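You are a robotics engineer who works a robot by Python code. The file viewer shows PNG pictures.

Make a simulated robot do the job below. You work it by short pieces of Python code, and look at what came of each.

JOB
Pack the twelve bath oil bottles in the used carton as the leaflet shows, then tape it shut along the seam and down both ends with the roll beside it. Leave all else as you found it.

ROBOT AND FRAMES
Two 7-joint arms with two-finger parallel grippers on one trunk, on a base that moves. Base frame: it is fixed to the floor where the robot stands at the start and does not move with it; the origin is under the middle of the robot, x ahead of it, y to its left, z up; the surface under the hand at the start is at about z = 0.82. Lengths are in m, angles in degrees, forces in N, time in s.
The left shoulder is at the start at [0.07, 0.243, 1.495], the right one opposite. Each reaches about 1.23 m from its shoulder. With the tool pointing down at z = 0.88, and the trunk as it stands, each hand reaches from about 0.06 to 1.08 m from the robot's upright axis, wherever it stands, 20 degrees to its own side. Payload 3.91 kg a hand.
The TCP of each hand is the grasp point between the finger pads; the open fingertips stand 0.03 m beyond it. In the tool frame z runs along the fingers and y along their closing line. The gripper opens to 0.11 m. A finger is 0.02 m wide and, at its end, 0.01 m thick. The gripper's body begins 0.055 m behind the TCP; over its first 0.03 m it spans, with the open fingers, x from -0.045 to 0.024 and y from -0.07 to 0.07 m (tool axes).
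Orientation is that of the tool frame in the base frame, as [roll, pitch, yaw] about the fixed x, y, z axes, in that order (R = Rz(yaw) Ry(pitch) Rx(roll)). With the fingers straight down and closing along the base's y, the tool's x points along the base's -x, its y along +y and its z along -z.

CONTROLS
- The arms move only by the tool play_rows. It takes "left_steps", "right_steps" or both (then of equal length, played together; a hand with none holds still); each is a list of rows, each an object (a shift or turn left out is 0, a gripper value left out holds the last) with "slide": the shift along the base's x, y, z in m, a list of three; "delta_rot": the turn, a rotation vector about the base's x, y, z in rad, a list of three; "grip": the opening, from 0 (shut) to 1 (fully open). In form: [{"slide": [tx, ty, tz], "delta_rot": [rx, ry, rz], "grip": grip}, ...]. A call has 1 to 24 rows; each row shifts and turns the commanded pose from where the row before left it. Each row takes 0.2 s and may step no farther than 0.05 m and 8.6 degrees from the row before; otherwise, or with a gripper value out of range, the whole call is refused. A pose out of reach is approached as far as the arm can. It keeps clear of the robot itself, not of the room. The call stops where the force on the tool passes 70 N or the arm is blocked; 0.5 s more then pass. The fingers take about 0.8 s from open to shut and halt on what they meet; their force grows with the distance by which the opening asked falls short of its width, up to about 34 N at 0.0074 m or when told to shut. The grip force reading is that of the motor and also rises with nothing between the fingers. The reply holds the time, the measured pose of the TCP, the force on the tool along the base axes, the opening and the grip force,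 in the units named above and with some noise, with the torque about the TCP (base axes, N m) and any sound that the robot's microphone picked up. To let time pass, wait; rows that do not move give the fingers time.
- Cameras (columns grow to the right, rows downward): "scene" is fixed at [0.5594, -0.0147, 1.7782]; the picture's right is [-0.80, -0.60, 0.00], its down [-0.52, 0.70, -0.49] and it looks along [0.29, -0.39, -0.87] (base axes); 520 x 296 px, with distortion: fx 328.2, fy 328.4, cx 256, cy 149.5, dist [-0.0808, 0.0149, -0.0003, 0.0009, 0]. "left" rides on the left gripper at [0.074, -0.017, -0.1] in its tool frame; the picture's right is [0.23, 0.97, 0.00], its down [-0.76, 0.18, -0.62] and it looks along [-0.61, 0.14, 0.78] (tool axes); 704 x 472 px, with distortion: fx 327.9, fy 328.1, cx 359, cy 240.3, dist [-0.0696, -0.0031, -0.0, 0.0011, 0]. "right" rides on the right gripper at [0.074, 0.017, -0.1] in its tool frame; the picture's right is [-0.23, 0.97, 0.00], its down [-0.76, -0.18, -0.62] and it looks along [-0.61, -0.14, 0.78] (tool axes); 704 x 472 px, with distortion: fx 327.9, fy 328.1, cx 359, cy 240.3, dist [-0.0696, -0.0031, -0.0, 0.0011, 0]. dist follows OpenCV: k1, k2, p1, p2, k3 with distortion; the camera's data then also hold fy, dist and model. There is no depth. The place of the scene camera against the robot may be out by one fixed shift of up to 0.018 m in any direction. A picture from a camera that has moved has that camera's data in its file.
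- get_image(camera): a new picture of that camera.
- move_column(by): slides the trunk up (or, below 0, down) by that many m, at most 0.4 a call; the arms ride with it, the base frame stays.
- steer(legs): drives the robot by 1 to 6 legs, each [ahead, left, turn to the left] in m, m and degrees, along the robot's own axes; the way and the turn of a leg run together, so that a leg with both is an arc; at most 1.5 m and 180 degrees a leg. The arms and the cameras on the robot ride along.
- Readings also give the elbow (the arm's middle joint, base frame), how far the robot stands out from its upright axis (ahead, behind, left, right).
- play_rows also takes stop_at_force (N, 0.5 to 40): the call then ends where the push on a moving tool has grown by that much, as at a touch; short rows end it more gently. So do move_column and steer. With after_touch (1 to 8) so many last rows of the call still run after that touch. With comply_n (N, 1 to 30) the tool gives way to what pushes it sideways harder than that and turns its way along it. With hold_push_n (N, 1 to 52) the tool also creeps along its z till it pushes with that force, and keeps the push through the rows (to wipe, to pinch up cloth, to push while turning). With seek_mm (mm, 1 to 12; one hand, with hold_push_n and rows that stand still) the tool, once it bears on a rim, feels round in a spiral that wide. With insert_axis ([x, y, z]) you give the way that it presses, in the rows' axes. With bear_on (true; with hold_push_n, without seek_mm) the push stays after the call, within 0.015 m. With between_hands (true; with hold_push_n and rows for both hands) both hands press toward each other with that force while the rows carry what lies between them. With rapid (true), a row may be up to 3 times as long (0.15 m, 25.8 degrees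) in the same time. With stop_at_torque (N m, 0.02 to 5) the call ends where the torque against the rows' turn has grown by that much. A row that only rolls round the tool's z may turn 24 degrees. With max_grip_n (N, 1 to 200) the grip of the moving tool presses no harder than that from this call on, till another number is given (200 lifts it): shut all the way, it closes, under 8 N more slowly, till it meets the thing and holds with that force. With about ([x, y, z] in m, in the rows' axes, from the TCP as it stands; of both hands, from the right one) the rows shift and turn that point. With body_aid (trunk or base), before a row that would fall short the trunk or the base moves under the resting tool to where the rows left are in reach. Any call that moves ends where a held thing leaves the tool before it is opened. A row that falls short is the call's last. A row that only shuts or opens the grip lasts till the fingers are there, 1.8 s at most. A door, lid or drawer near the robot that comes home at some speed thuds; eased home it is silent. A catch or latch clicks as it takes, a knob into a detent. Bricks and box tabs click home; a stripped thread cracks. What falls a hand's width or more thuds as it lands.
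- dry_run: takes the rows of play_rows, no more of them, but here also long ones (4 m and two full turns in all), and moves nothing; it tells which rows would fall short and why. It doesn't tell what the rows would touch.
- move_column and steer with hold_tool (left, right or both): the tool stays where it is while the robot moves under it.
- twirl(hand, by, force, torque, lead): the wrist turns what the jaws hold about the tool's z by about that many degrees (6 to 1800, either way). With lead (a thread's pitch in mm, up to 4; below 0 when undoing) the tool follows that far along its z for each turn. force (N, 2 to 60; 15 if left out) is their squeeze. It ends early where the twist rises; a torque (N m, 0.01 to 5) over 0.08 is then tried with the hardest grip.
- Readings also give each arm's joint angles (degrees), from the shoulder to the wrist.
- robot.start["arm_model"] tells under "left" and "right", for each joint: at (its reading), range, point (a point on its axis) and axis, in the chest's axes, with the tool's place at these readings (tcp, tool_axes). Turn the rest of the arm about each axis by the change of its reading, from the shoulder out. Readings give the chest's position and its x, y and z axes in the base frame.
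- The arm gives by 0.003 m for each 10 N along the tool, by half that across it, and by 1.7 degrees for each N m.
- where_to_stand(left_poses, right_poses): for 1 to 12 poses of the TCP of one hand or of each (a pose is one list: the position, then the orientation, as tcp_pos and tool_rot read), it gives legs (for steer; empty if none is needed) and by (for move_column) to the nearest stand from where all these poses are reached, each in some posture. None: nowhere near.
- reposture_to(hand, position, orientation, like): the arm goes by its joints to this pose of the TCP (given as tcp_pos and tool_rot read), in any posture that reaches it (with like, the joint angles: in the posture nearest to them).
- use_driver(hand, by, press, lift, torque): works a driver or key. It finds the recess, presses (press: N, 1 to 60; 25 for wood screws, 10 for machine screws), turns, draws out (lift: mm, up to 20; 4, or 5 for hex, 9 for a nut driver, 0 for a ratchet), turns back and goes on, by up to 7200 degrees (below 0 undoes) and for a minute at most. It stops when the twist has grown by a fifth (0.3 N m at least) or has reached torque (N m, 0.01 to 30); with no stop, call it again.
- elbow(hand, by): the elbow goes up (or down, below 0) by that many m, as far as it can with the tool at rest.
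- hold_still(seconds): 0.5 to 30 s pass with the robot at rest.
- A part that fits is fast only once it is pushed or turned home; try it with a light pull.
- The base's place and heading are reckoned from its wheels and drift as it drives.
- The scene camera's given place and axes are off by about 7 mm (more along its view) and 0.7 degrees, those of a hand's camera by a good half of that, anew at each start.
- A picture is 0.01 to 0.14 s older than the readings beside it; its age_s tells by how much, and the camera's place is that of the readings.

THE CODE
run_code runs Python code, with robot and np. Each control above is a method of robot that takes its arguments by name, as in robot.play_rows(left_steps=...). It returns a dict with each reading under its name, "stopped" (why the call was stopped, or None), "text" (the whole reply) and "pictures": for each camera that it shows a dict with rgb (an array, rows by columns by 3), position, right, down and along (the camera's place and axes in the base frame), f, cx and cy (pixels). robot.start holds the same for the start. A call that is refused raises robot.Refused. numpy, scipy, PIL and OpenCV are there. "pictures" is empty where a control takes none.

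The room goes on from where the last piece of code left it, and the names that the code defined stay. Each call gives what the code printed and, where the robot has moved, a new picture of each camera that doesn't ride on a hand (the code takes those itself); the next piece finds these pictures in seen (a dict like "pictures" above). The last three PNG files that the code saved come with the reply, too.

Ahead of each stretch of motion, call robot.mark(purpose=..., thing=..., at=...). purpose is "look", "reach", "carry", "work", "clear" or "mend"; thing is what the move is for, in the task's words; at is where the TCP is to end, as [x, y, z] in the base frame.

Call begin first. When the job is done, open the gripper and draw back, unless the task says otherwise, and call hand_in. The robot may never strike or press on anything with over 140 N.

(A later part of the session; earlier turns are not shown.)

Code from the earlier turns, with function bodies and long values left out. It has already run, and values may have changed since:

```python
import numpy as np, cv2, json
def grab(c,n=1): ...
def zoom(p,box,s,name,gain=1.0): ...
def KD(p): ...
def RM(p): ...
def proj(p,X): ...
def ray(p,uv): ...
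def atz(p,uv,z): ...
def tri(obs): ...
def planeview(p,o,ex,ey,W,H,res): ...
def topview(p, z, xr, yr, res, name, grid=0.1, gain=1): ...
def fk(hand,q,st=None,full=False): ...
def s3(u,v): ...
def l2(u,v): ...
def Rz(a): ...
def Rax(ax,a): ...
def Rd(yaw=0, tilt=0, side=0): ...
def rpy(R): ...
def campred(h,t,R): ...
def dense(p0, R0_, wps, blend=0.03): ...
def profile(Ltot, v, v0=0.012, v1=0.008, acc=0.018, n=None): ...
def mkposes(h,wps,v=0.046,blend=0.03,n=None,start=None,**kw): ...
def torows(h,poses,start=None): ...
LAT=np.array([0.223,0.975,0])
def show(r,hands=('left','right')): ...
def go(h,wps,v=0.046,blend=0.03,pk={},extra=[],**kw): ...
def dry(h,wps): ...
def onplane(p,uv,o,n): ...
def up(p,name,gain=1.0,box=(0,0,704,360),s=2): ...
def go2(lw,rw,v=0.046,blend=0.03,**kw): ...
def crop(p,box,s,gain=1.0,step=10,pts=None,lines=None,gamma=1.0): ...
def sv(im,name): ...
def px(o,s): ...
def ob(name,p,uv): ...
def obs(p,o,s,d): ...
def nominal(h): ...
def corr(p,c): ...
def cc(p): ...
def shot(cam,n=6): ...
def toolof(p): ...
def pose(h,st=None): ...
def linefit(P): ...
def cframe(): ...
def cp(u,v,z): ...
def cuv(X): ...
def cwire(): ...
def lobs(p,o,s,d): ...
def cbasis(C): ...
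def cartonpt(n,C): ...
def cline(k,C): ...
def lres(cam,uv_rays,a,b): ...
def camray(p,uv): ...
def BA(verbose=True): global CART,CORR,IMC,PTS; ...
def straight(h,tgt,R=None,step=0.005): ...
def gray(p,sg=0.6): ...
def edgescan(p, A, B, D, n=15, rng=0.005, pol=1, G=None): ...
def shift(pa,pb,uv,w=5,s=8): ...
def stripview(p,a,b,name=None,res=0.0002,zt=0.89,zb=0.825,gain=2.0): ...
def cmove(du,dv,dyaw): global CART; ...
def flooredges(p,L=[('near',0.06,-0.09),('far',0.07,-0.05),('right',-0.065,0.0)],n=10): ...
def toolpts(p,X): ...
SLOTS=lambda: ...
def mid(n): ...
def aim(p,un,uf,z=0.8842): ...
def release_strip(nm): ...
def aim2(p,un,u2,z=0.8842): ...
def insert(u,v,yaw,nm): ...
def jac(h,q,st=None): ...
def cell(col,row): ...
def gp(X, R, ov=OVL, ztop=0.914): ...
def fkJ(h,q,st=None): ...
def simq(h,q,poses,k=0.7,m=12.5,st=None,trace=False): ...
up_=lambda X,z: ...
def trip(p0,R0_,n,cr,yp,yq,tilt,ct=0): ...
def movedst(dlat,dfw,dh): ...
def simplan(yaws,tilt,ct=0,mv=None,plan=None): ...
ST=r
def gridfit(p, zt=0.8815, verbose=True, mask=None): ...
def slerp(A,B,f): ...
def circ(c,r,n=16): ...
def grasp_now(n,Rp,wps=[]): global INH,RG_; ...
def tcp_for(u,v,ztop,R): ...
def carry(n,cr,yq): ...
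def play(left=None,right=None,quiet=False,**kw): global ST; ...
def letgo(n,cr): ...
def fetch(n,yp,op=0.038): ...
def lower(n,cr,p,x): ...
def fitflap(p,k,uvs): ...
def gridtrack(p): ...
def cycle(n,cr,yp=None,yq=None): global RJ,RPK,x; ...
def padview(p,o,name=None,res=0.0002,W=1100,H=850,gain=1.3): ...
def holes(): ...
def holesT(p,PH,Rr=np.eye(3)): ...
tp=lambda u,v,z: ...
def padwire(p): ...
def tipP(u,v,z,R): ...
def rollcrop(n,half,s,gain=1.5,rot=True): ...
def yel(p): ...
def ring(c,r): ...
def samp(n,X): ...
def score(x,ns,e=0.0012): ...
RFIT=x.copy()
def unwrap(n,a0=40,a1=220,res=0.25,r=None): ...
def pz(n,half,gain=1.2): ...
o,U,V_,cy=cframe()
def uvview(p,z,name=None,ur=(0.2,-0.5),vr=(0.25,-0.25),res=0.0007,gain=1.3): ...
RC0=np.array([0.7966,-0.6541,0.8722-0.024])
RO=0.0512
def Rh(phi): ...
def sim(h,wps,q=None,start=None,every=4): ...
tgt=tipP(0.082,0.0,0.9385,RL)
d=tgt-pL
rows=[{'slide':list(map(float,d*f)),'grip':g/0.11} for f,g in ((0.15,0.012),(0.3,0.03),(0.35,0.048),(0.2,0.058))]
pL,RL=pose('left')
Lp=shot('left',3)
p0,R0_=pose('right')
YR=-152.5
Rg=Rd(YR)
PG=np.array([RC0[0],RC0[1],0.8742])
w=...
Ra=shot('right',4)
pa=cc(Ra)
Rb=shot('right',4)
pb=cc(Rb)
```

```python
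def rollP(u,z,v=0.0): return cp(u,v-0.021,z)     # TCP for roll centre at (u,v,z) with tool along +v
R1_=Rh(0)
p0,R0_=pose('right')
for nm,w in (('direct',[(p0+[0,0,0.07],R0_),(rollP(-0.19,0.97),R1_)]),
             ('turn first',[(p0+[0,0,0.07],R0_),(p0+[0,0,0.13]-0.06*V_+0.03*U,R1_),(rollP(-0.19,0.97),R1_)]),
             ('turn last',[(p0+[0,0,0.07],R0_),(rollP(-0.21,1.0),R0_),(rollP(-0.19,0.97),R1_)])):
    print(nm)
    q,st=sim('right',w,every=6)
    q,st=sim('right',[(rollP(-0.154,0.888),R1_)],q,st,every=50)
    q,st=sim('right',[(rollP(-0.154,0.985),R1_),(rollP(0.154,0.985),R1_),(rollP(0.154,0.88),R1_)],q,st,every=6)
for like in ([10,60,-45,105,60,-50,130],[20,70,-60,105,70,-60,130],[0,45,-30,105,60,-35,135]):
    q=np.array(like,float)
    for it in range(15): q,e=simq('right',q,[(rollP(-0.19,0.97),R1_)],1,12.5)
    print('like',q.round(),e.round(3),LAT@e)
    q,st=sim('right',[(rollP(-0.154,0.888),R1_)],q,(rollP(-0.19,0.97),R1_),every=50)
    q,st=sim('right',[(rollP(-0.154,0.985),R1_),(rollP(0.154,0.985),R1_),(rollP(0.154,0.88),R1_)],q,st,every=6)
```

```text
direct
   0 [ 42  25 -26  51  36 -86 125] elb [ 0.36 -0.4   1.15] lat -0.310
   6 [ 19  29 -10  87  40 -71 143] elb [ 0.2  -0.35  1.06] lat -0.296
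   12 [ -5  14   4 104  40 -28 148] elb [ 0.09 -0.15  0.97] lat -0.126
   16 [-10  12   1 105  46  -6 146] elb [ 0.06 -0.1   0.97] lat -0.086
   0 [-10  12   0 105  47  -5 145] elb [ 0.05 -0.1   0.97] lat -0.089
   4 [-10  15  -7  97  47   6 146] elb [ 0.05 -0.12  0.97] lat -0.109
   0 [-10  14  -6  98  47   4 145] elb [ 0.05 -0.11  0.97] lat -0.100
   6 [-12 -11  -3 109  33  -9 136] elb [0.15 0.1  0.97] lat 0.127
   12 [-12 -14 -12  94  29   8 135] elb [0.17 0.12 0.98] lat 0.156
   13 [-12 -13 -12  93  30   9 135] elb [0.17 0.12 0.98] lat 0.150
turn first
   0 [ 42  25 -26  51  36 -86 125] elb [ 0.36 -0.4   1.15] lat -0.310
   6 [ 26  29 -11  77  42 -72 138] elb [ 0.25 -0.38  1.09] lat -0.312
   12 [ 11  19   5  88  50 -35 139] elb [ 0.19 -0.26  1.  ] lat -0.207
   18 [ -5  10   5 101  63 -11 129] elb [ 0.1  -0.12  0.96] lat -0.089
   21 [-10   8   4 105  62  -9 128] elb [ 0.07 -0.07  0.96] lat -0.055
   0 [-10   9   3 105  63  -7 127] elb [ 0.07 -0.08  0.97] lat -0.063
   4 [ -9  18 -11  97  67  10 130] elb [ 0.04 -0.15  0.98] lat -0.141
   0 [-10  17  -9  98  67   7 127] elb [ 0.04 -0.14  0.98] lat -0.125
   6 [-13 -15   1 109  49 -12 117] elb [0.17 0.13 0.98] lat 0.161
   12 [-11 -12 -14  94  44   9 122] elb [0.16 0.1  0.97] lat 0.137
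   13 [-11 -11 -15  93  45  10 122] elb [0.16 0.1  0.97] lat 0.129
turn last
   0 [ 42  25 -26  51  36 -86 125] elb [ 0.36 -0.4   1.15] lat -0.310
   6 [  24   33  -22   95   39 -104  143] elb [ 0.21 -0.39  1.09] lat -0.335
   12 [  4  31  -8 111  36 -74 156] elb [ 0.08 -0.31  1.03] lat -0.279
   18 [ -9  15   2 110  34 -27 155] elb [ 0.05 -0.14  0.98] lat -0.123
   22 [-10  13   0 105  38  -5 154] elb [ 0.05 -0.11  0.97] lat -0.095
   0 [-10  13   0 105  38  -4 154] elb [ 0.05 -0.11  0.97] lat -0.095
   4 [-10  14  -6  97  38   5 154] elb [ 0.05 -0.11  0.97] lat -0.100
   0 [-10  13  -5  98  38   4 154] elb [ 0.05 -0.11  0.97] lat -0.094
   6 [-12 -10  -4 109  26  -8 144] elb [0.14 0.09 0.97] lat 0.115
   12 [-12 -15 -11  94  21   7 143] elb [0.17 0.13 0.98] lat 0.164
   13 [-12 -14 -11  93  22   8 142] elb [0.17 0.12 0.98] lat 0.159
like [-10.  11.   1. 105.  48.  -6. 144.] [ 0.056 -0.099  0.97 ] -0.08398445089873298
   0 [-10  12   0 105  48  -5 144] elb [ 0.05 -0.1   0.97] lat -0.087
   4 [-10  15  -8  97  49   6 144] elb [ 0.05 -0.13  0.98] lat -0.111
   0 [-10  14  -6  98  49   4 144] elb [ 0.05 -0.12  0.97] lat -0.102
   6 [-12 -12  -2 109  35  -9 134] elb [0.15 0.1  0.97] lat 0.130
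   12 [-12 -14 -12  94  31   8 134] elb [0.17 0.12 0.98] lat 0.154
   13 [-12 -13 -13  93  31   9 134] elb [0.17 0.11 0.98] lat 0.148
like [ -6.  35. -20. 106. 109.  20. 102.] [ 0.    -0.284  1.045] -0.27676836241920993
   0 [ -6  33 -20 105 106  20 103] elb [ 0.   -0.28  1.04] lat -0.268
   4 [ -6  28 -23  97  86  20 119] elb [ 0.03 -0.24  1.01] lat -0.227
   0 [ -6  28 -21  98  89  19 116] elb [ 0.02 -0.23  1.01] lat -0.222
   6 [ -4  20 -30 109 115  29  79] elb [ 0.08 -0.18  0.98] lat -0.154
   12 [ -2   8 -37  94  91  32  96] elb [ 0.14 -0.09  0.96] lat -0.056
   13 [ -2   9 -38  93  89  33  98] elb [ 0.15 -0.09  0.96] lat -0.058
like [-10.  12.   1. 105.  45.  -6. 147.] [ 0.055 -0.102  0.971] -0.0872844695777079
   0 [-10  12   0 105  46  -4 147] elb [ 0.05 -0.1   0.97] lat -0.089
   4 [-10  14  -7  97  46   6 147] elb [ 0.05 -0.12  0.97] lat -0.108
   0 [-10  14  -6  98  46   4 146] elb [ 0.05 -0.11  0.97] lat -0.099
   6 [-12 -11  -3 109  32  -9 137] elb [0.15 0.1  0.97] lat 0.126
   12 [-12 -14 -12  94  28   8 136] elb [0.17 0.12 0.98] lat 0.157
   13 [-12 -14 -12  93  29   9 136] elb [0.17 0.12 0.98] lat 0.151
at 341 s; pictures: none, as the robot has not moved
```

```python
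from scipy.optimize import least_squares
OFF=np.array([-0.007,0.003,0.007])
def ikel(h,P_,R_,ez,q0):
    def f(q):
        p,R,J,pts=fkJ(h,q)
        return np.r_[(P_+OFF-p)*10,cv2.Rodrigues(R_@R.T)[0].ravel(),(pts[3][2]-ez)*3,(q-q0)*1e-4]
    s=least_squares(f,np.array(q0,float));return s.x,fkJ(h,s.x)[3][3],s.cost
qn=np.array(ST['right_joint angles'])
for ez in (1.08,1.15,1.22):
  for seed in ([10,60,-45,105,-20,-40,160],[10,60,-45,105,120,50,60]):
    q,e,c=ikel('right',rollP(-0.19,0.97),R1_,ez,np.array(seed,float))
    print('ez',ez,q.round(),e.round(3),'lat %.3f'%(LAT@e),round(c,5))
    q2,st=sim('right',[(rollP(-0.154,0.888),R1_)],q,(rollP(-0.19,0.97),R1_),every=50)
    q2,st=sim('right',[(rollP(-0.154,0.985),R1_),(rollP(0.154,0.985),R1_),(rollP(0.154,0.88),R1_)],q2,st,every=50)
```

```text
ez 1.08 [ -2.  41. -29. 105. -72. -28. 288.] [ 0.003 -0.341  1.08 ] lat -0.331 0.0001
   0 [-11   3   8 105 -27  12 212] elb [ 0.09 -0.03  0.96] lat -0.014
   4 [-10  13  -6  97  32   5 160] elb [ 0.06 -0.11  0.97] lat -0.095
   0 [-10  13  -5  98  32   3 159] elb [ 0.06 -0.11  0.97] lat -0.091
   13 [-12 -15 -11  93  16   8 148] elb [0.17 0.13 0.98] lat 0.165
ez 1.08 [ -2.  41. -29. 106. 108.  28. 108.] [ 0.003 -0.341  1.08 ] lat -0.331 2e-05
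   0 [ -2  41 -29 105 107  28 109] elb [ 0.01 -0.33  1.07] lat -0.325
   4 [ -2  35 -32  97  93  29 119] elb [ 0.03 -0.3   1.04] lat -0.286
   0 [ -2  35 -31  98  95  28 117] elb [ 0.03 -0.3   1.05] lat -0.287
   13 [  3  14 -46  93  96  40  98] elb [ 0.16 -0.16  0.97] lat -0.116
ez 1.15 [ 10.  52. -49. 105. -69. -41. 296.] [ 0.03  -0.429  1.15 ] lat -0.411 0.00011
   0 [-14  23  -5 105 -77  -8 277] elb [-0.02 -0.17  1.01] lat -0.175
   4 [-10  13  -6  97  31   5 161] elb [ 0.06 -0.11  0.97] lat -0.094
   0 [-10  13  -5  98  32   3 160] elb [ 0.06 -0.11  0.97] lat -0.090
   13 [-12 -15 -11  93  16   8 148] elb [0.17 0.13 0.98] lat 0.165
ez 1.15 [ 10.  52. -49. 106. 111.  41. 116.] [ 0.03  -0.429  1.15 ] lat -0.411 2e-05
   0 [ 10  51 -49 105 110  41 117] elb [ 0.03 -0.42  1.14] lat -0.406
   4 [  9  45 -52  97 102  42 122] elb [ 0.06 -0.39  1.1 ] lat -0.367
   0 [  9  45 -51  98 103  42 121] elb [ 0.06 -0.39  1.11] lat -0.371
   13 [ 13  21 -61  93 105  53 101] elb [ 0.2  -0.24  1.  ] lat -0.193
ez 1.22 [ 28.  58. -74. 105. -65. -53. 303.] [ 0.081 -0.493  1.22 ] lat -0.463 0.00012
   0 [  0  47 -36 105 -72 -35 293] elb [-0.   -0.38  1.12] lat -0.373
   4 [-10  13  -5  97  28   5 164] elb [ 0.06 -0.11  0.97] lat -0.092
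   0 [-10  12  -5  98  31   3 161] elb [ 0.06 -0.11  0.97] lat -0.090
   13 [-12 -15 -11  93  15   8 148] elb [0.17 0.13 0.98] lat 0.166
ez 1.22 [ 28.  58. -74. 106. 115.  53. 123.] [ 0.081 -0.493  1.22 ] lat -0.463 3e-05
   0 [ 28  57 -74 105 115  54 124] elb [ 0.08 -0.49  1.21] lat -0.459
   4 [ 26  50 -76  97 110  55 127] elb [ 0.11 -0.46  1.17] lat -0.424
   0 [ 26  51 -76  98 111  55 126] elb [ 0.11 -0.46  1.17] lat -0.428
   13 [ 27  25 -80  93 115  66 107] elb [ 0.26 -0.32  1.05] lat -0.256
at 341 s; pictures: none, as the robot has not moved
```

```python
PRE=rollP(-0.19,0.93)
qT,e,c=ikel('right',PRE,R1_,1.15,np.array([10,52,-49,106,111,41,116.]));print(qT.round(),e.round(3),LAT@e)
qA,_=simq('right',ST['right_joint angles'],mkposes('right',[(p0+[0,0,0.05],R0_)]),1,12.5);print(qA.round())
for f in np.linspace(0,1,11):
    p,R,J,pts=fkJ('right',qA+(qT-qA)*f);p=p-OFF
    rc=p+0.021*R[:,2];cam=p+R@[0.09,0.017,-0.1]
    low=rc[2]-RO*np.sqrt(1-R[2,2]**2)-0.024*abs(R[2,2])
    print('%.1f'%f,'roll',cuv(rc).round(3),'low %.3f'%low,'lat %.3f'%(LAT@rc),'cam',cuv(cam).round(2),'wrist lat %.2f'%(LAT@pts[5]),'elb lat %.2f'%(LAT@pts[3]))
```

```text
[ 13.  51. -55. 101. 107.  44. 122.] [ 0.048 -0.434  1.15 ] -0.41284342246302763
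[ 42.  27. -26.  56.  36. -90. 126.]
0.0 roll [-0.341  0.186  0.905] low 0.880 lat -0.459 cam [-0.28  0.25  1.03] wrist lat -0.46 elb lat -0.32
0.1 roll [-0.317  0.206  0.892] low 0.857 lat -0.439 cam [-0.26  0.24  1.03] wrist lat -0.44 elb lat -0.33
0.2 roll [-0.286  0.218  0.888] low 0.845 lat -0.411 cam [-0.24  0.22  1.03] wrist lat -0.43 elb lat -0.34
0.3 roll [-0.252  0.22   0.891] low 0.841 lat -0.378 cam [-0.22  0.2   1.04] wrist lat -0.41 elb lat -0.35
0.4 roll [-0.219  0.212  0.9  ] low 0.845 lat -0.344 cam [-0.21  0.16  1.04] wrist lat -0.38 elb lat -0.36
0.5 roll [-0.191  0.194  0.911] low 0.855 lat -0.313 cam [-0.2   0.13  1.05] wrist lat -0.36 elb lat -0.37
0.6 roll [-0.171  0.168  0.923] low 0.867 lat -0.288 cam [-0.19  0.08  1.05] wrist lat -0.33 elb lat -0.38
0.7 roll [-0.161  0.136  0.933] low 0.878 lat -0.272 cam [-0.19  0.04  1.05] wrist lat -0.31 elb lat -0.39
0.8 roll [-0.161  0.097  0.938] low 0.885 lat -0.264 cam [-0.19 -0.01  1.04] wrist lat -0.28 elb lat -0.40
0.9 roll [-0.172  0.052  0.938] low 0.886 lat -0.265 cam [-0.2  -0.06  1.03] wrist lat -0.25 elb lat -0.41
1.0 roll [-0.19  0.    0.93] low 0.879 lat -0.272 cam [-0.21 -0.12  1.02] wrist lat -0.23 elb lat -0.41
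at 343 s; pictures: none, as the robot has not moved
```

```python
PRE=rollP(-0.205,0.935)
qT,e,c=ikel('right',PRE,R1_,1.15,np.array([10,52,-49,106,111,41,116.]))
robot.mark(purpose='carry',thing='tape roll',at=[float(x) for x in PRE])
r=go('right',[(p0+[0,0,0.085],R0_)],v=0.035,pk={'v1':0.02})
Rc=robot.get_image(camera='right')['pictures']['right']
a=Rc['rgb'].astype(float);yy=((a[...,0]+a[...,1])/2-a[...,2]>90).sum()
b=Rb['avg'];y0=((b[...,0]+b[...,1])/2-b[...,2]>90).sum();print(yy,y0,r['right_grip_width'])
if abs(r['right_grip_width']-0.057)<0.003:
    r=robot.reposture_to(hand='right',position=[float(x) for x in PRE],orientation=[float(x) for x in rpy(R1_)],like=[float(x) for x in qT]);ST=r;show(r)
Rb2=shot('right',4);up(Rb2,'a.png',1.4,box=(0,0,704,472))
Lp=shot('left',3);up(Lp,'b.png',1.2)
```

```text
t 345.1 stopped: None
  right [0.7943, -0.6528, 0.9584] [179.5, 0.2, 27.8] F [0.6, -0.2, -2.1] T [0.0, 0.01, 0.0] w 0.057 0.0 q [41.6, 28.0, -25.7, 60.6, 36.8, -92.9, 128.0] elb [0.3382, -0.4154, 1.156] lat -0.330
   ["right joints allow a turn about the tool's z of: [80.0, -310.0]", 'stops so far: 1']
10717 10720 0.057
solution.py:74: UserWarning: Gimbal lock detected. Setting third angle to zero since it is not possible to uniquely determine all angles.
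t 349.8 stopped: None
  left [0.8105, -0.1778, 0.9653] [-179.8, 29.8, 65.0] F [0.0, 0.0, -0.2] T [-0.01, 0.03, 0.02] w 0.0582 0.1 q [61.0, 32.2, -91.8, 98.0, 72.8, -48.3, -20.4] elb [0.8934, 0.3945, 1.2644] lat 0.584
  right [0.6652, -0.4411, 0.9352] [-167.9, -89.7, -37.2] F [0.4, 0.4, -1.7] T [0.06, 0.06, -0.02] w 0.057 0.1 q [9.1, 50.0, -48.9, 100.8, 105.8, 40.5, 121.4] elb [0.0299, -0.4186, 1.1368] lat -0.401
   ['stops so far: 1']
at 353 s; pictures: scene, a.png, b.png
```

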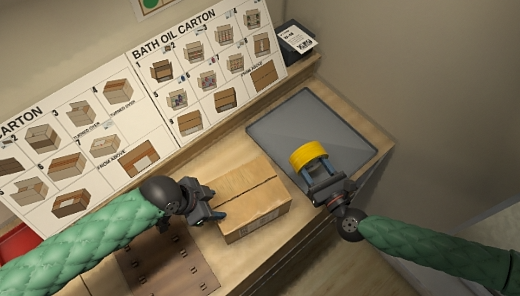

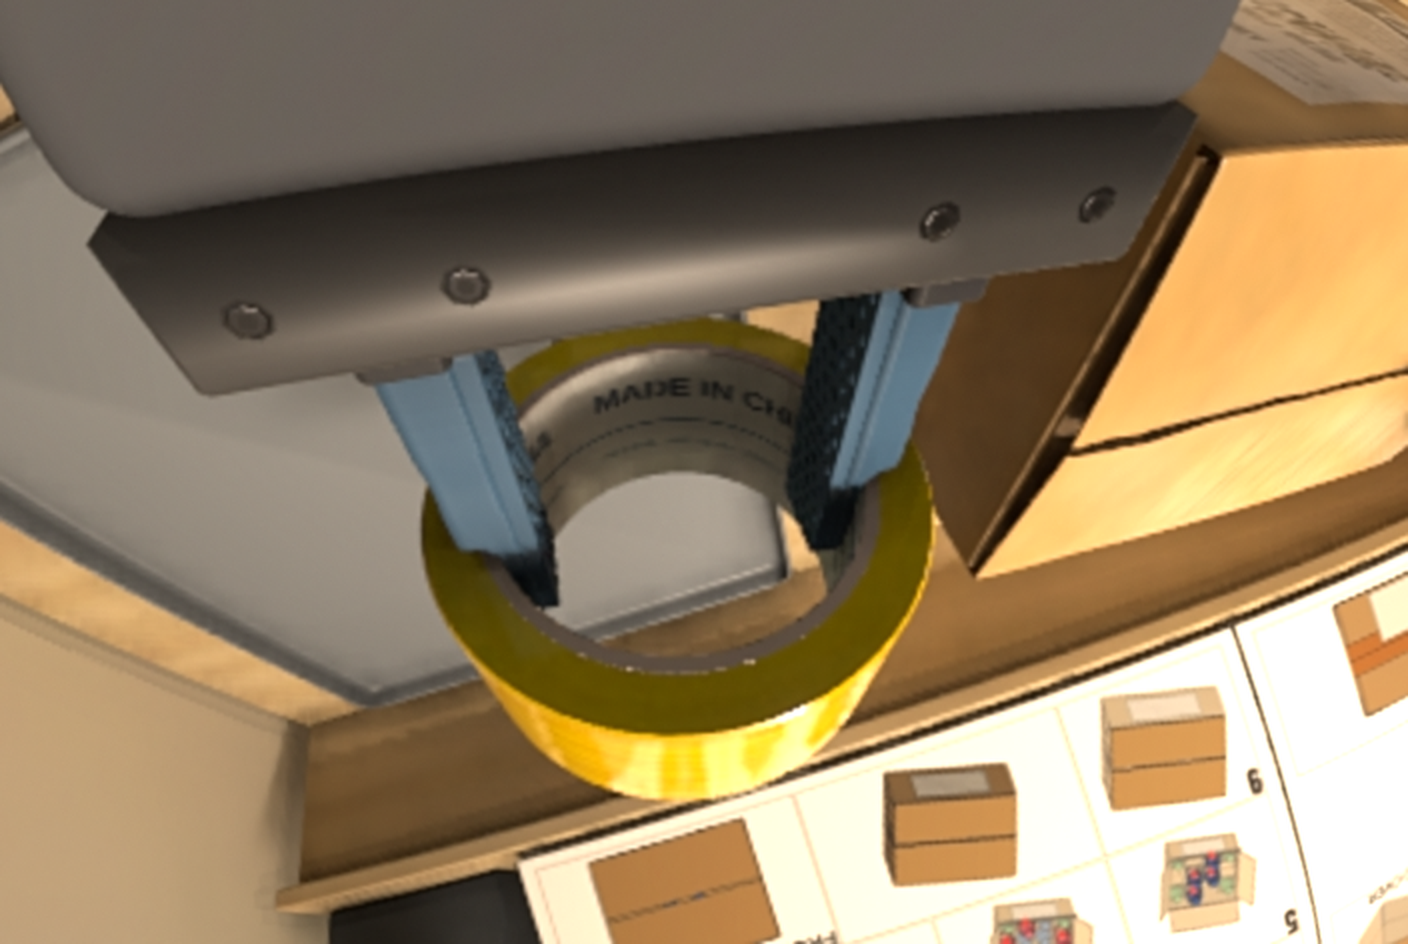

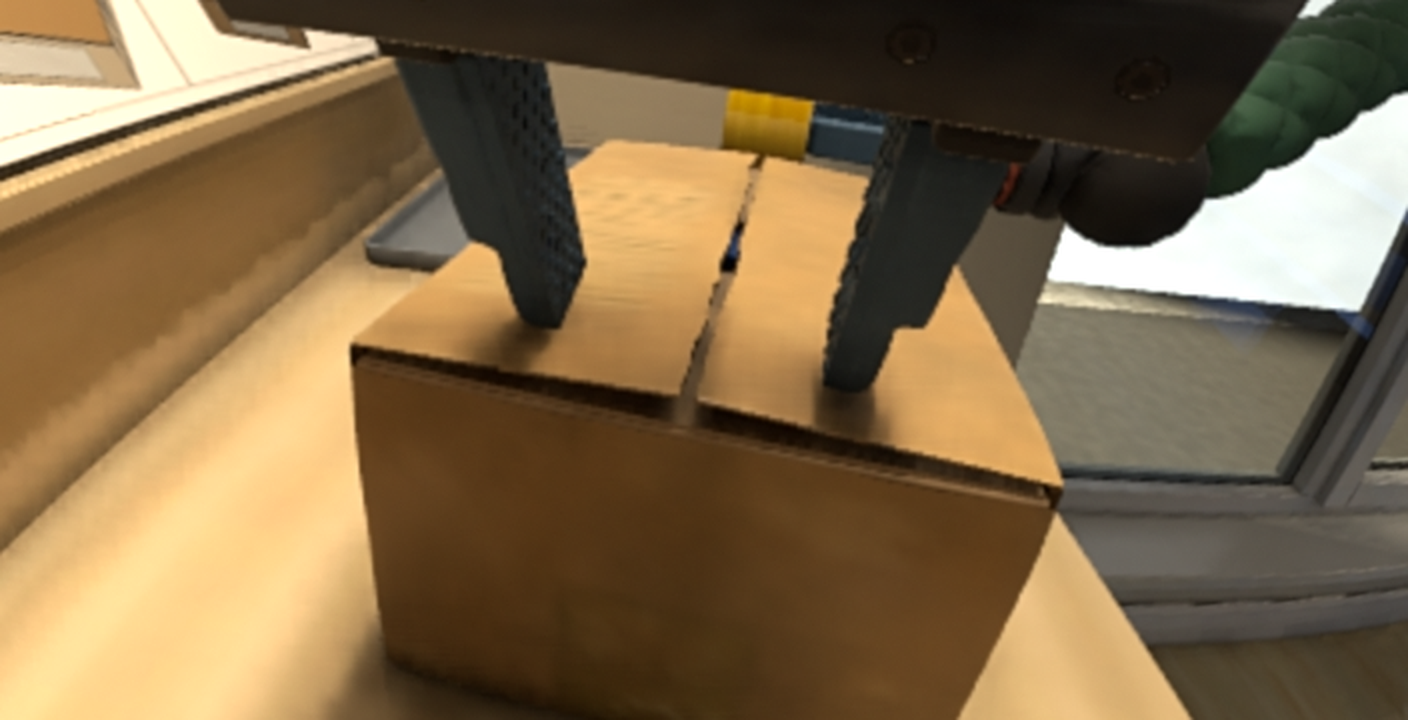

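```python
pr=cc(Rb2);P_,Rr=pose('right')
def rollring(P_,Rr,t,r,n=60):
    A=np.linspace(0,2*np.pi,n+1);return P_+(np.c_[t[0]+r*np.cos(A),t[1]+r*np.sin(A),np.full(n+1,t[2])])@Rr.T
def cbox(zt=0.932,hu=0.103,hv=0.0775):
    L=[[cp(a*hu,b*hv,z) for a,b in((1,1),(1,-1),(-1,-1),(-1,1),(1,1))] for z in(0.8215,zt)]
    L+=[[cp(a*hu,b*hv,0.8215),cp(a*hu,b*hv,zt)] for a in(1,-1) for b in(1,-1)]
    return [(l,(0,0,255)) for l in L]+[([cp(-hu,0,0.8215),cp(-hu,0,zt+0.003),cp(hu,0,zt+0.003),cp(hu,0,0.8215)],(0,255,0))]
sv(crop(pr,(0,60,520,440),2.7,1.4,step=0,lines=[rollring(P_,Rr,[0,0,0.003],RO),rollring(P_,Rr,[0,0,0.003],0.038),rollring(P_,Rr,[0,0,0.051],RO)]+cbox()),'a.png')
sv(crop(cc(Lp),(140,100,560,400),3.2,1.4,step=0,lines=[rollring(P_,Rr,[0,0,0.003],RO),rollring(P_,Rr,[0,0,0.051],RO)]+cbox())[::-1,::-1].copy(),'b.png')
```

```text
at 355 s; pictures: a.png, b.png
```

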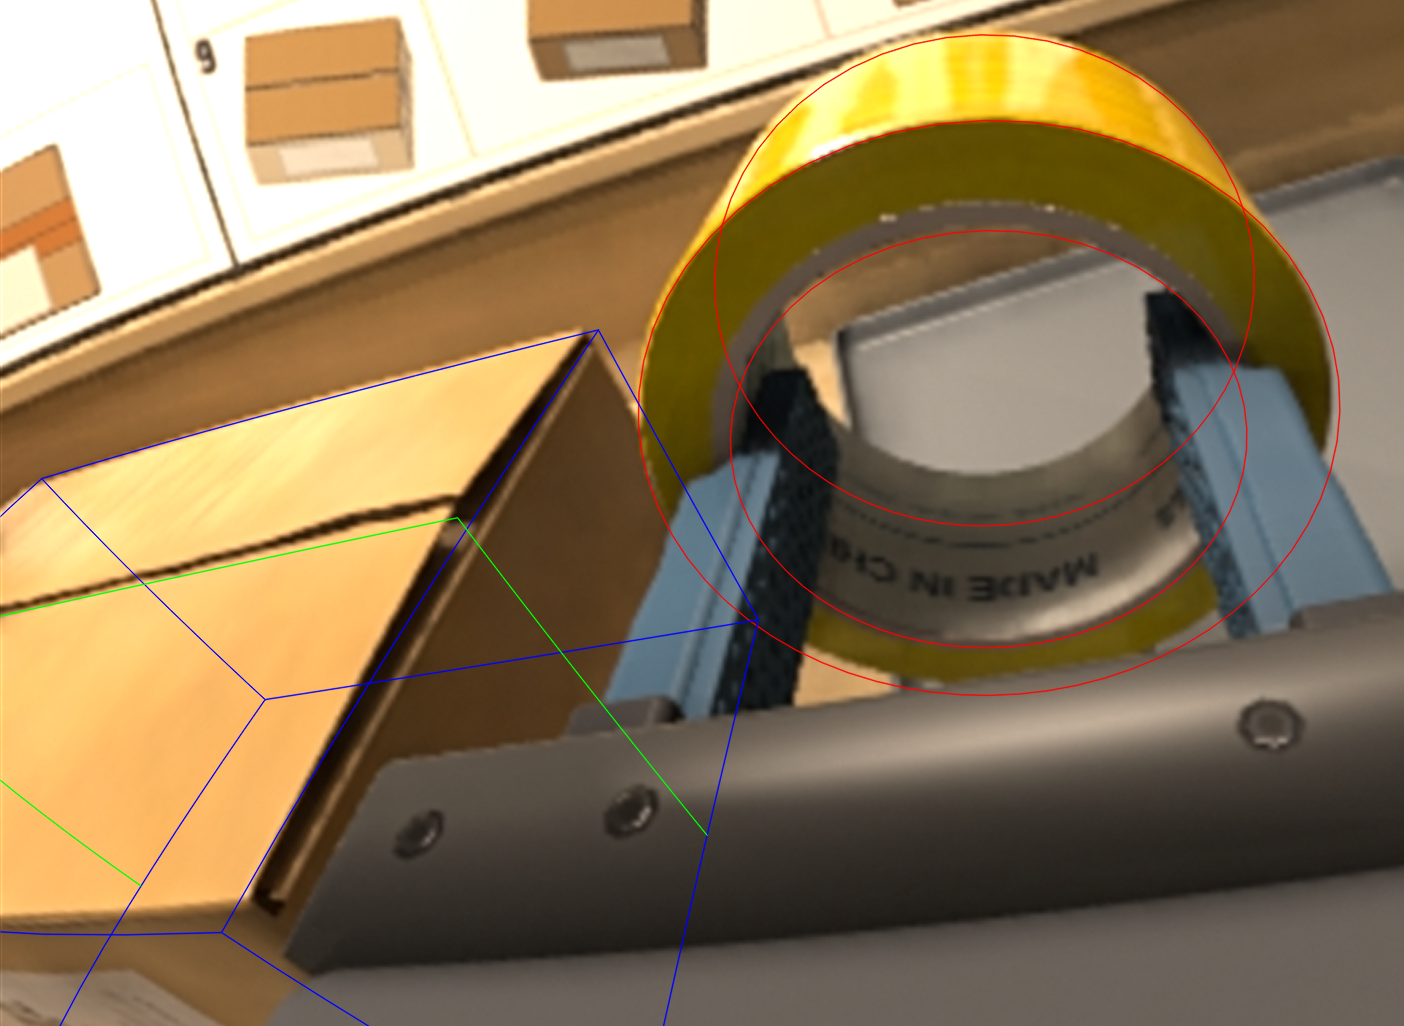

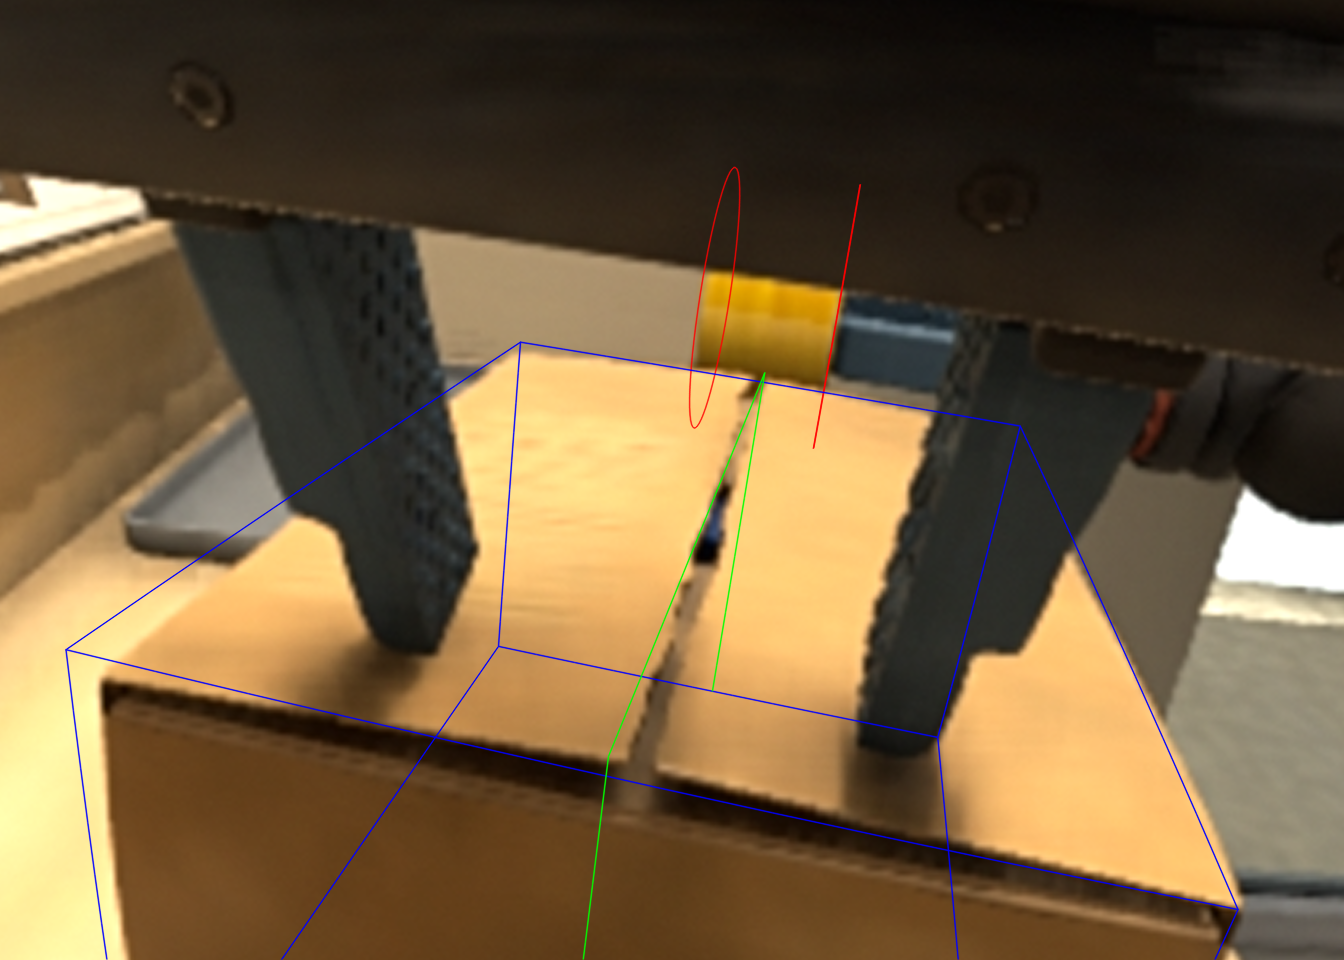

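```python
fr=lambda X,Y:(0+X/2.7,60+Y/2.7)
fl=lambda X,Y:(140+(1343-X)/3.2,100+(959-Y)/3.2)
pl=cc(Lp)
obs=[(pr,fr(583,331),(-1,1,0)),(pr,fr(253,897),(-1,-1,0)),(pr,fr(454,500),(-1,0,1)),
     (pl,fl(103,681),(1,1,0)),(pl,fl(1240,903),(1,-1,0)),(pl,fl(642,765),(1,0,1)),(pl,fl(523,351),(-1,1,0)),(pl,fl(752,378),(-1,0,1))]
def mod(x,k):
    du,dv,dy,hu,hv,z,zs=x;c,s=np.cos(dy),np.sin(dy)
    a,b=k[0]*hu,k[1]*hv
    return cp(du+c*a+s*b,dv-s*a+c*b,z+k[2]*zs)
def res(x): return np.r_[np.concatenate([proj(p,[mod(x,k)])[0]-uv for p,uv,k in obs]),(x[3]-0.102)*500,(x[4]-0.0765)*500]
s=least_squares(res,[0,0,0,0.103,0.0775,0.932,0.003]);print(s.x.round(4),np.degrees(s.x[2]),res(s.x).round(1))
for p,uv,k in obs: print(k,cuv(atz(p,[uv],s.x[5]+k[2]*s.x[6])[0]).round(4))
```

```text
[ 0.0011 -0.001   0.0353  0.1023  0.0744  0.931   0.0044] 2.020751158387203 [ 0.3  2.3  0.5 -1.1 -0.   3.   0.9  1.1 -0.4 -0.5 -0.5  0.8  1.9  1.  -1.   2.3  0.2 -1. ]
(-1, 1, 0) [-0.0967  0.0812  0.931 ]
(-1, -1, 0) [-0.1039 -0.0722  0.931 ]
(-1, 0, 1) [-0.0998  0.0054  0.9355]
(1, 1, 0) [0.1065 0.0689 0.931 ]
(1, -1, 0) [ 0.1005 -0.0789  0.931 ]
(1, 0, 1) [ 0.104  -0.0045  0.9355]
(-1, 1, 0) [-0.096   0.0742  0.931 ]
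(-1, 0, 1) [-0.0918  0.0027  0.9355]
at 355 s; pictures: none, as the robot has not moved
```

```python
cmove(0.001,-0.001,2.0);o,U,V_,cy=cframe()
def rollP(u,z,v=0.0): return cp(u,v-0.027,z)
def rollC():
    P_,Rr=pose('right');return cuv(P_+0.027*Rr[:,2])
R1_=Rh(0)
robot.mark(purpose='work',thing='tape end on the right end of the carton',at=[float(x) for x in rollP(-0.154,0.889)])
ps=mkposes('right',[(rollP(-0.175,0.895),R1_),(rollP(-0.161,0.8895),R1_)],v=0.025)
rr=torows('right',ps);n=len(rr)
lr=[{'slide':[0,0,-0.0045/n]}]*n
r=play(left=lr,right=rr);print(rollC())
r=play(right=[{'slide':list(map(float,0.002*U))}]*7,stop_at_force=7);print(rollC())
Rb3=shot('right',3);sv(crop(cc(Rb3),(0,60,520,440),2.7,1.4,step=0),'a.png')
```

```text
t 356.9 stopped: None
  left [0.81, -0.1783, 0.9631] [180.0, 29.9, 64.9] F [0.2, -0.4, 2.9] T [-0.05, 0.0, -0.01] w 0.0579 0.7 q [60.8, 32.2, -91.8, 97.8, 72.6, -48.1, -20.5] elb [0.8937, 0.3935, 1.264] lat 0.583
  right [0.6837, -0.4023, 0.8904] [40.6, -89.8, 116.3] F [0.6, -0.2, -1.8] T [-0.02, 0.06, -0.02] w 0.057 0.0 q [9.2, 44.9, -50.7, 96.2, 98.9, 40.1, 124.5] elb [0.0522, -0.3918, 1.1028] lat -0.370
   ["left joints allow a turn about the tool's z of: [150.0, -230.0]", "right joints allow a turn about the tool's z of: [40.0, -300.0]", 'stops so far: 1']
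[-0.1614  0.0009  0.8913]
t 359.2 stopped: stopped in row 6 (right hand): the force on the tool changed by as much as was asked; the commanded pose now lies on the row's line, as far along as the tool got
  right [0.6852, -0.3948, 0.8918] [58.4, -89.8, 98.4] F [-0.3, -3.0, -2.0] T [-0.01, 0.03, -0.07] w 0.057 0.0 q [9.6, 44.6, -51.5, 96.4, 99.6, 40.8, 123.6] elb [0.056, -0.3934, 1.103] lat -0.371
   ["right joints allow a turn about the tool's z of: [50.0, -300.0]", 'heard: rip', 'stops so far: 1', "stopped in row 6 (right hand): the force on the tool changed by as much as was asked; the commanded pose now lies on the row's line, as far along as the tool got"]
[-0.1541 -0.0001  0.8921]
at 361 s; pictures: scene, a.png
```

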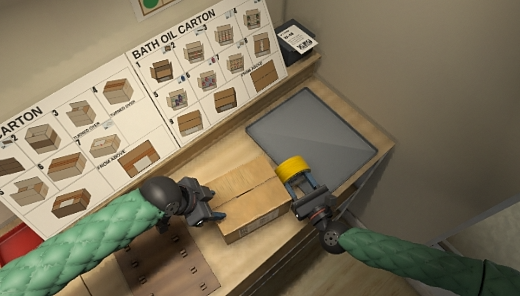

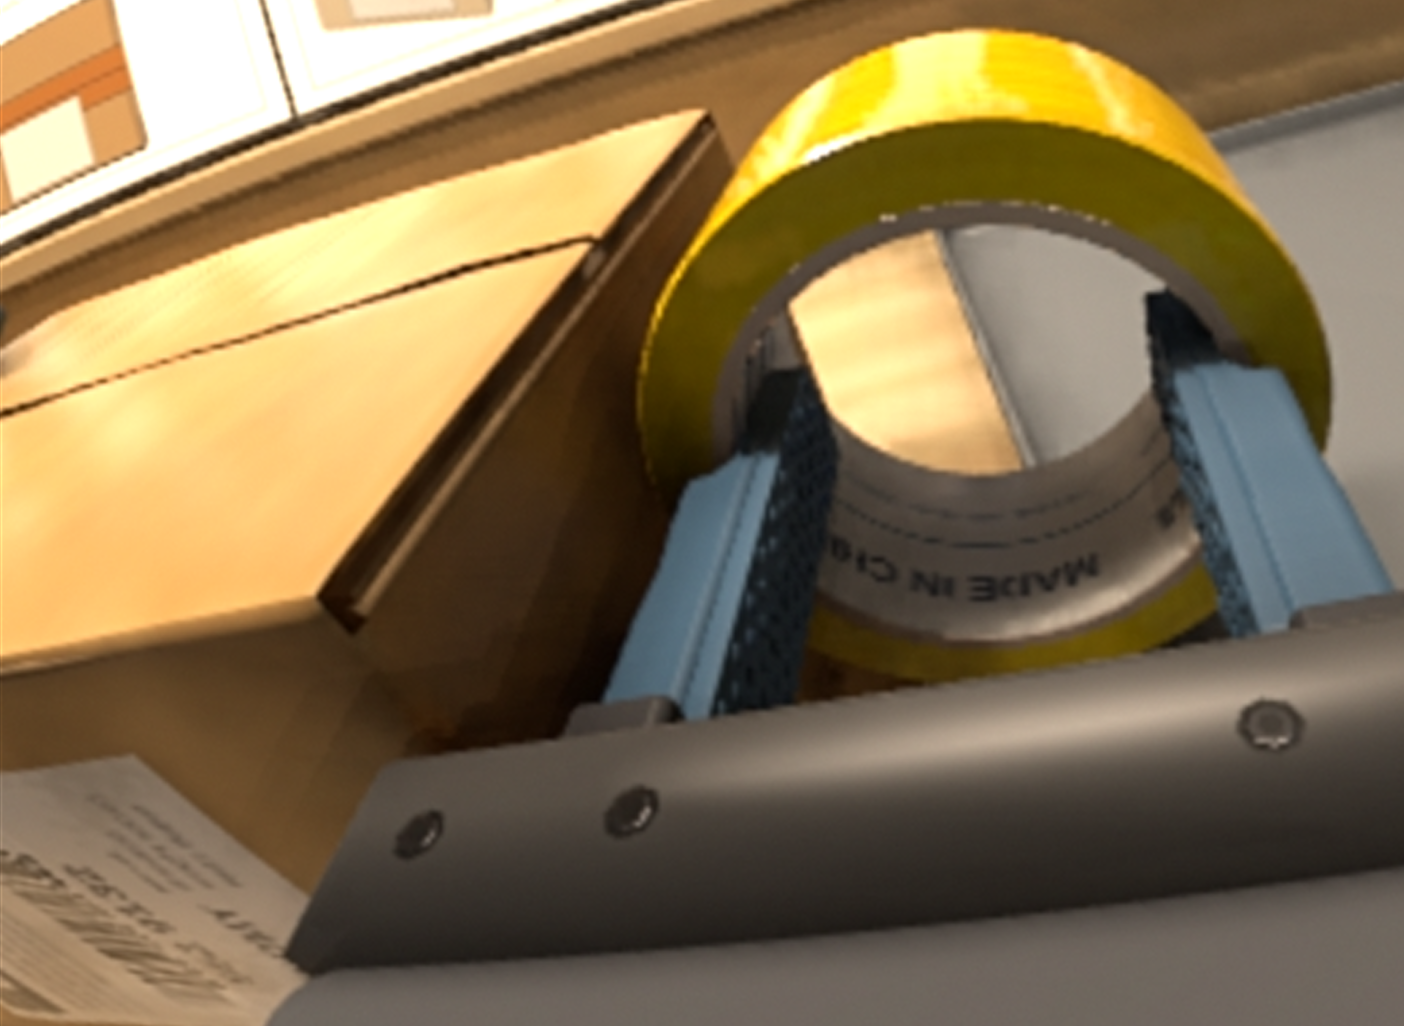

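```python
robot.mark(purpose='work',thing='tape up the right end of the carton',at=[float(x) for x in rollP(-0.154,0.935)])
r=play(right=[{'slide':[0,0,0.004]}]*5,stop_at_force=10);print(rollC())
Rb4=shot('right',3);sv(crop(cc(Rb4),(0,60,520,440),2.7,1.4,step=0),'a.png')
Lp=shot('left',3);up(Lp,'b.png',1.2)
```

```text
t 362.3 stopped: None
  right [0.6862, -0.3953, 0.9111] [52.5, -89.7, 104.3] F [-0.9, -3.1, -0.4] T [-0.07, 0.04, -0.11] w 0.057 0.1 q [9.3, 45.5, -50.5, 99.0, 102.2, 40.4, 120.8] elb [0.0493, -0.3957, 1.1081] lat -0.375
   ["right joints allow a turn about the tool's z of: [50.0, -300.0]", 'stops so far: 1']
[-0.1541  0.0004  0.9121]
at 365 s; pictures: scene, a.png, b.png
```

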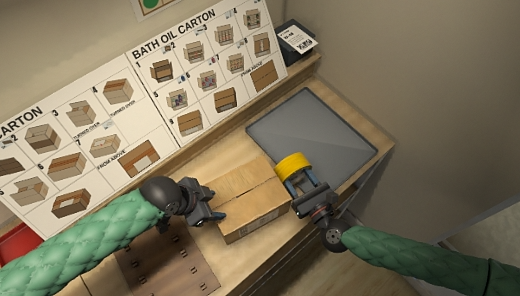

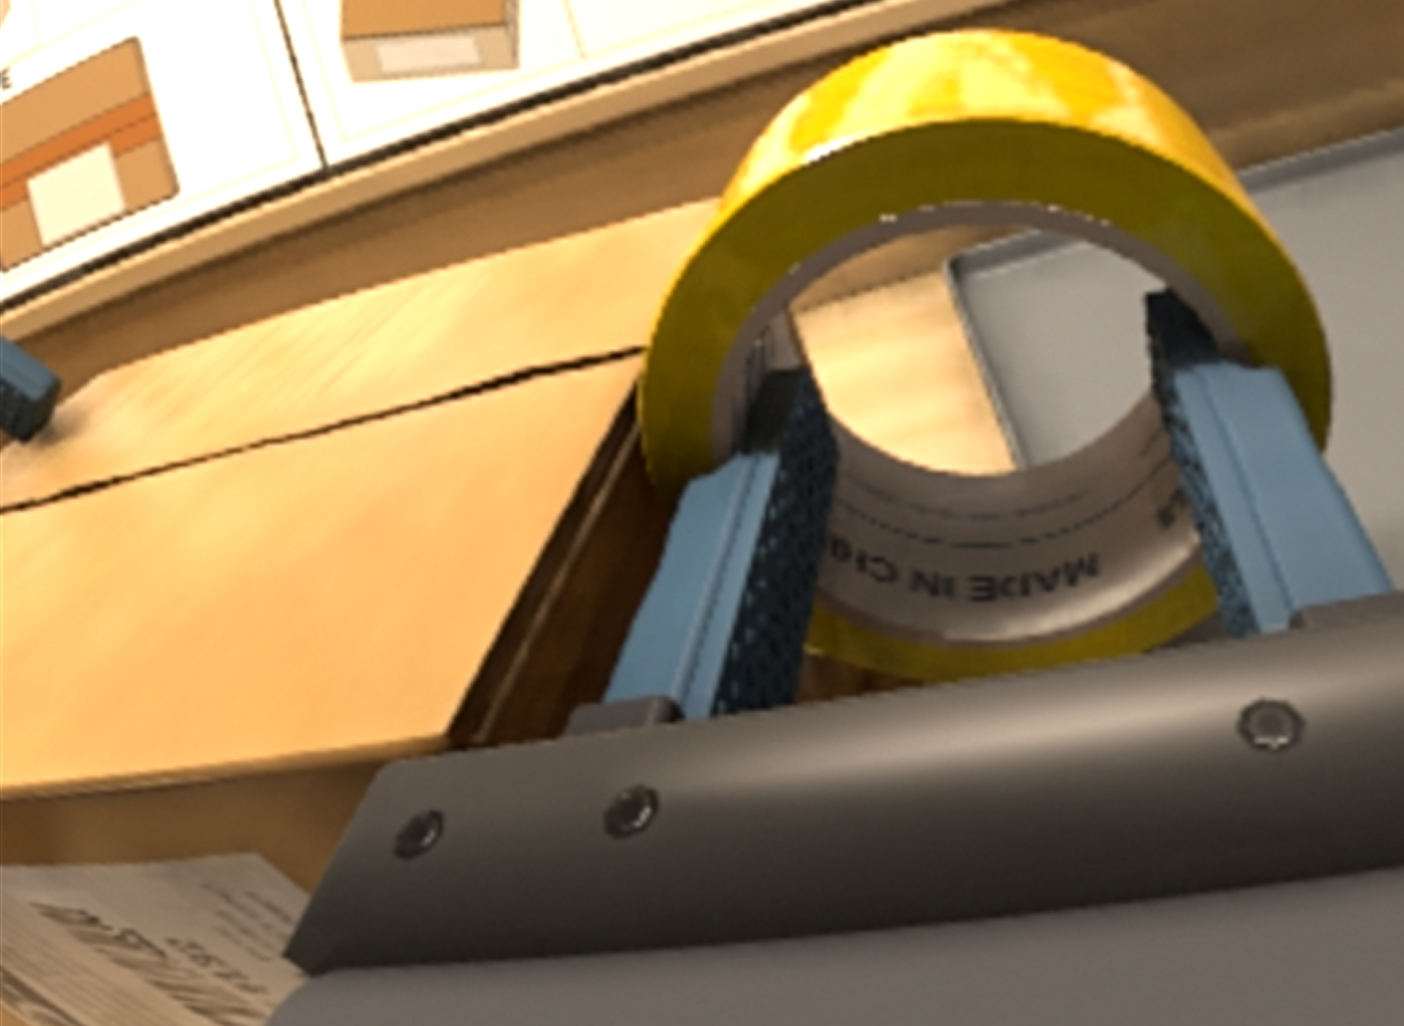

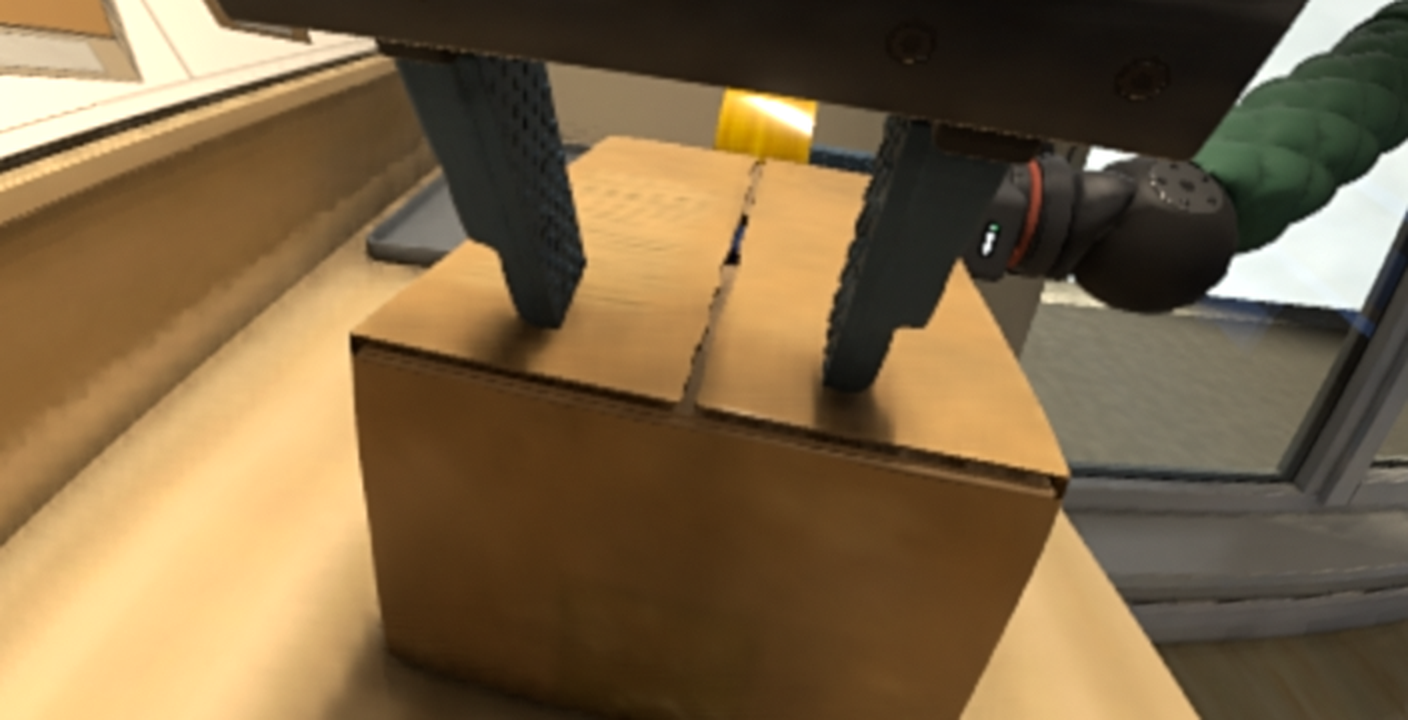

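```python
Rb4=shot('right',10)
P_,Rr=pose('right')
tl=[([cp(-0.103,v,0.88),cp(-0.103,v,0.912)],(0,255,0)) for v in(-0.024,0.024)]
a=crop(cc(Rb4),(150,130,390,370),2.9,3.0,step=0,gamma=0.8);b=crop(cc(Rb3),(150,130,390,370),2.9,3.0,step=0,gamma=0.8)
sv(np.hstack([b,a]),'a.png')
sv(crop(cc(Rb4),(150,130,390,370),4,3.0,step=0,gamma=0.8,lines=tl),'b.png')
S=shot('scene',8);sv(crop(S,(250,130,350,230),9,1.2,step=0),'c.png')
print(r['text'])
```

```text
time_s: 362.3
left_tcp_pos: [0.81, -0.1782, 0.9632]
left_tool_rot: [-179.9, 29.8, 64.9]
left_wrist_force: [-0.2, 0.8, 1.8]
left_ft_torque: [-0.01, -0.04, 0.02]
left_grip_width: 0.0578
left_finger_force: 0.1
left_joint angles: [60.8, 32.2, -91.7, 97.9, 72.6, -48.2, -20.5]
left_elbow: [0.8937, 0.3935, 1.264]
right_tcp_pos: [0.6862, -0.3953, 0.9111]
right_tool_rot: [52.5, -89.7, 104.3]
right_wrist_force: [-0.9, -3.1, -0.4]
right_ft_torque: [-0.07, 0.04, -0.11]
right_grip_width: 0.057
right_finger_force: 0.1
right_joint angles: [9.3, 45.5, -50.5, 99.0, 102.2, 40.4, 120.8]
right_elbow: [0.0493, -0.3957, 1.1081]
right joints allow a turn about the tool's z of: [50.0, -300.0]
trunk travel left (down, up): [-0.943, -0.003]
robot x, y, heading: [0.2179, 0.2083, -30.6]
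stands out: [0.76, 0.27, 0.578, 0.71]
chest position: [0.2297, 0.2005, 1.4963]
chest axes: [[0.8637, -0.504, -0.0078], [0.504, 0.8637, 0.0015], [0.006, -0.0052, 1.0]]
stops so far: 1
at 374 s; pictures: a.png, b.png, c.png
```

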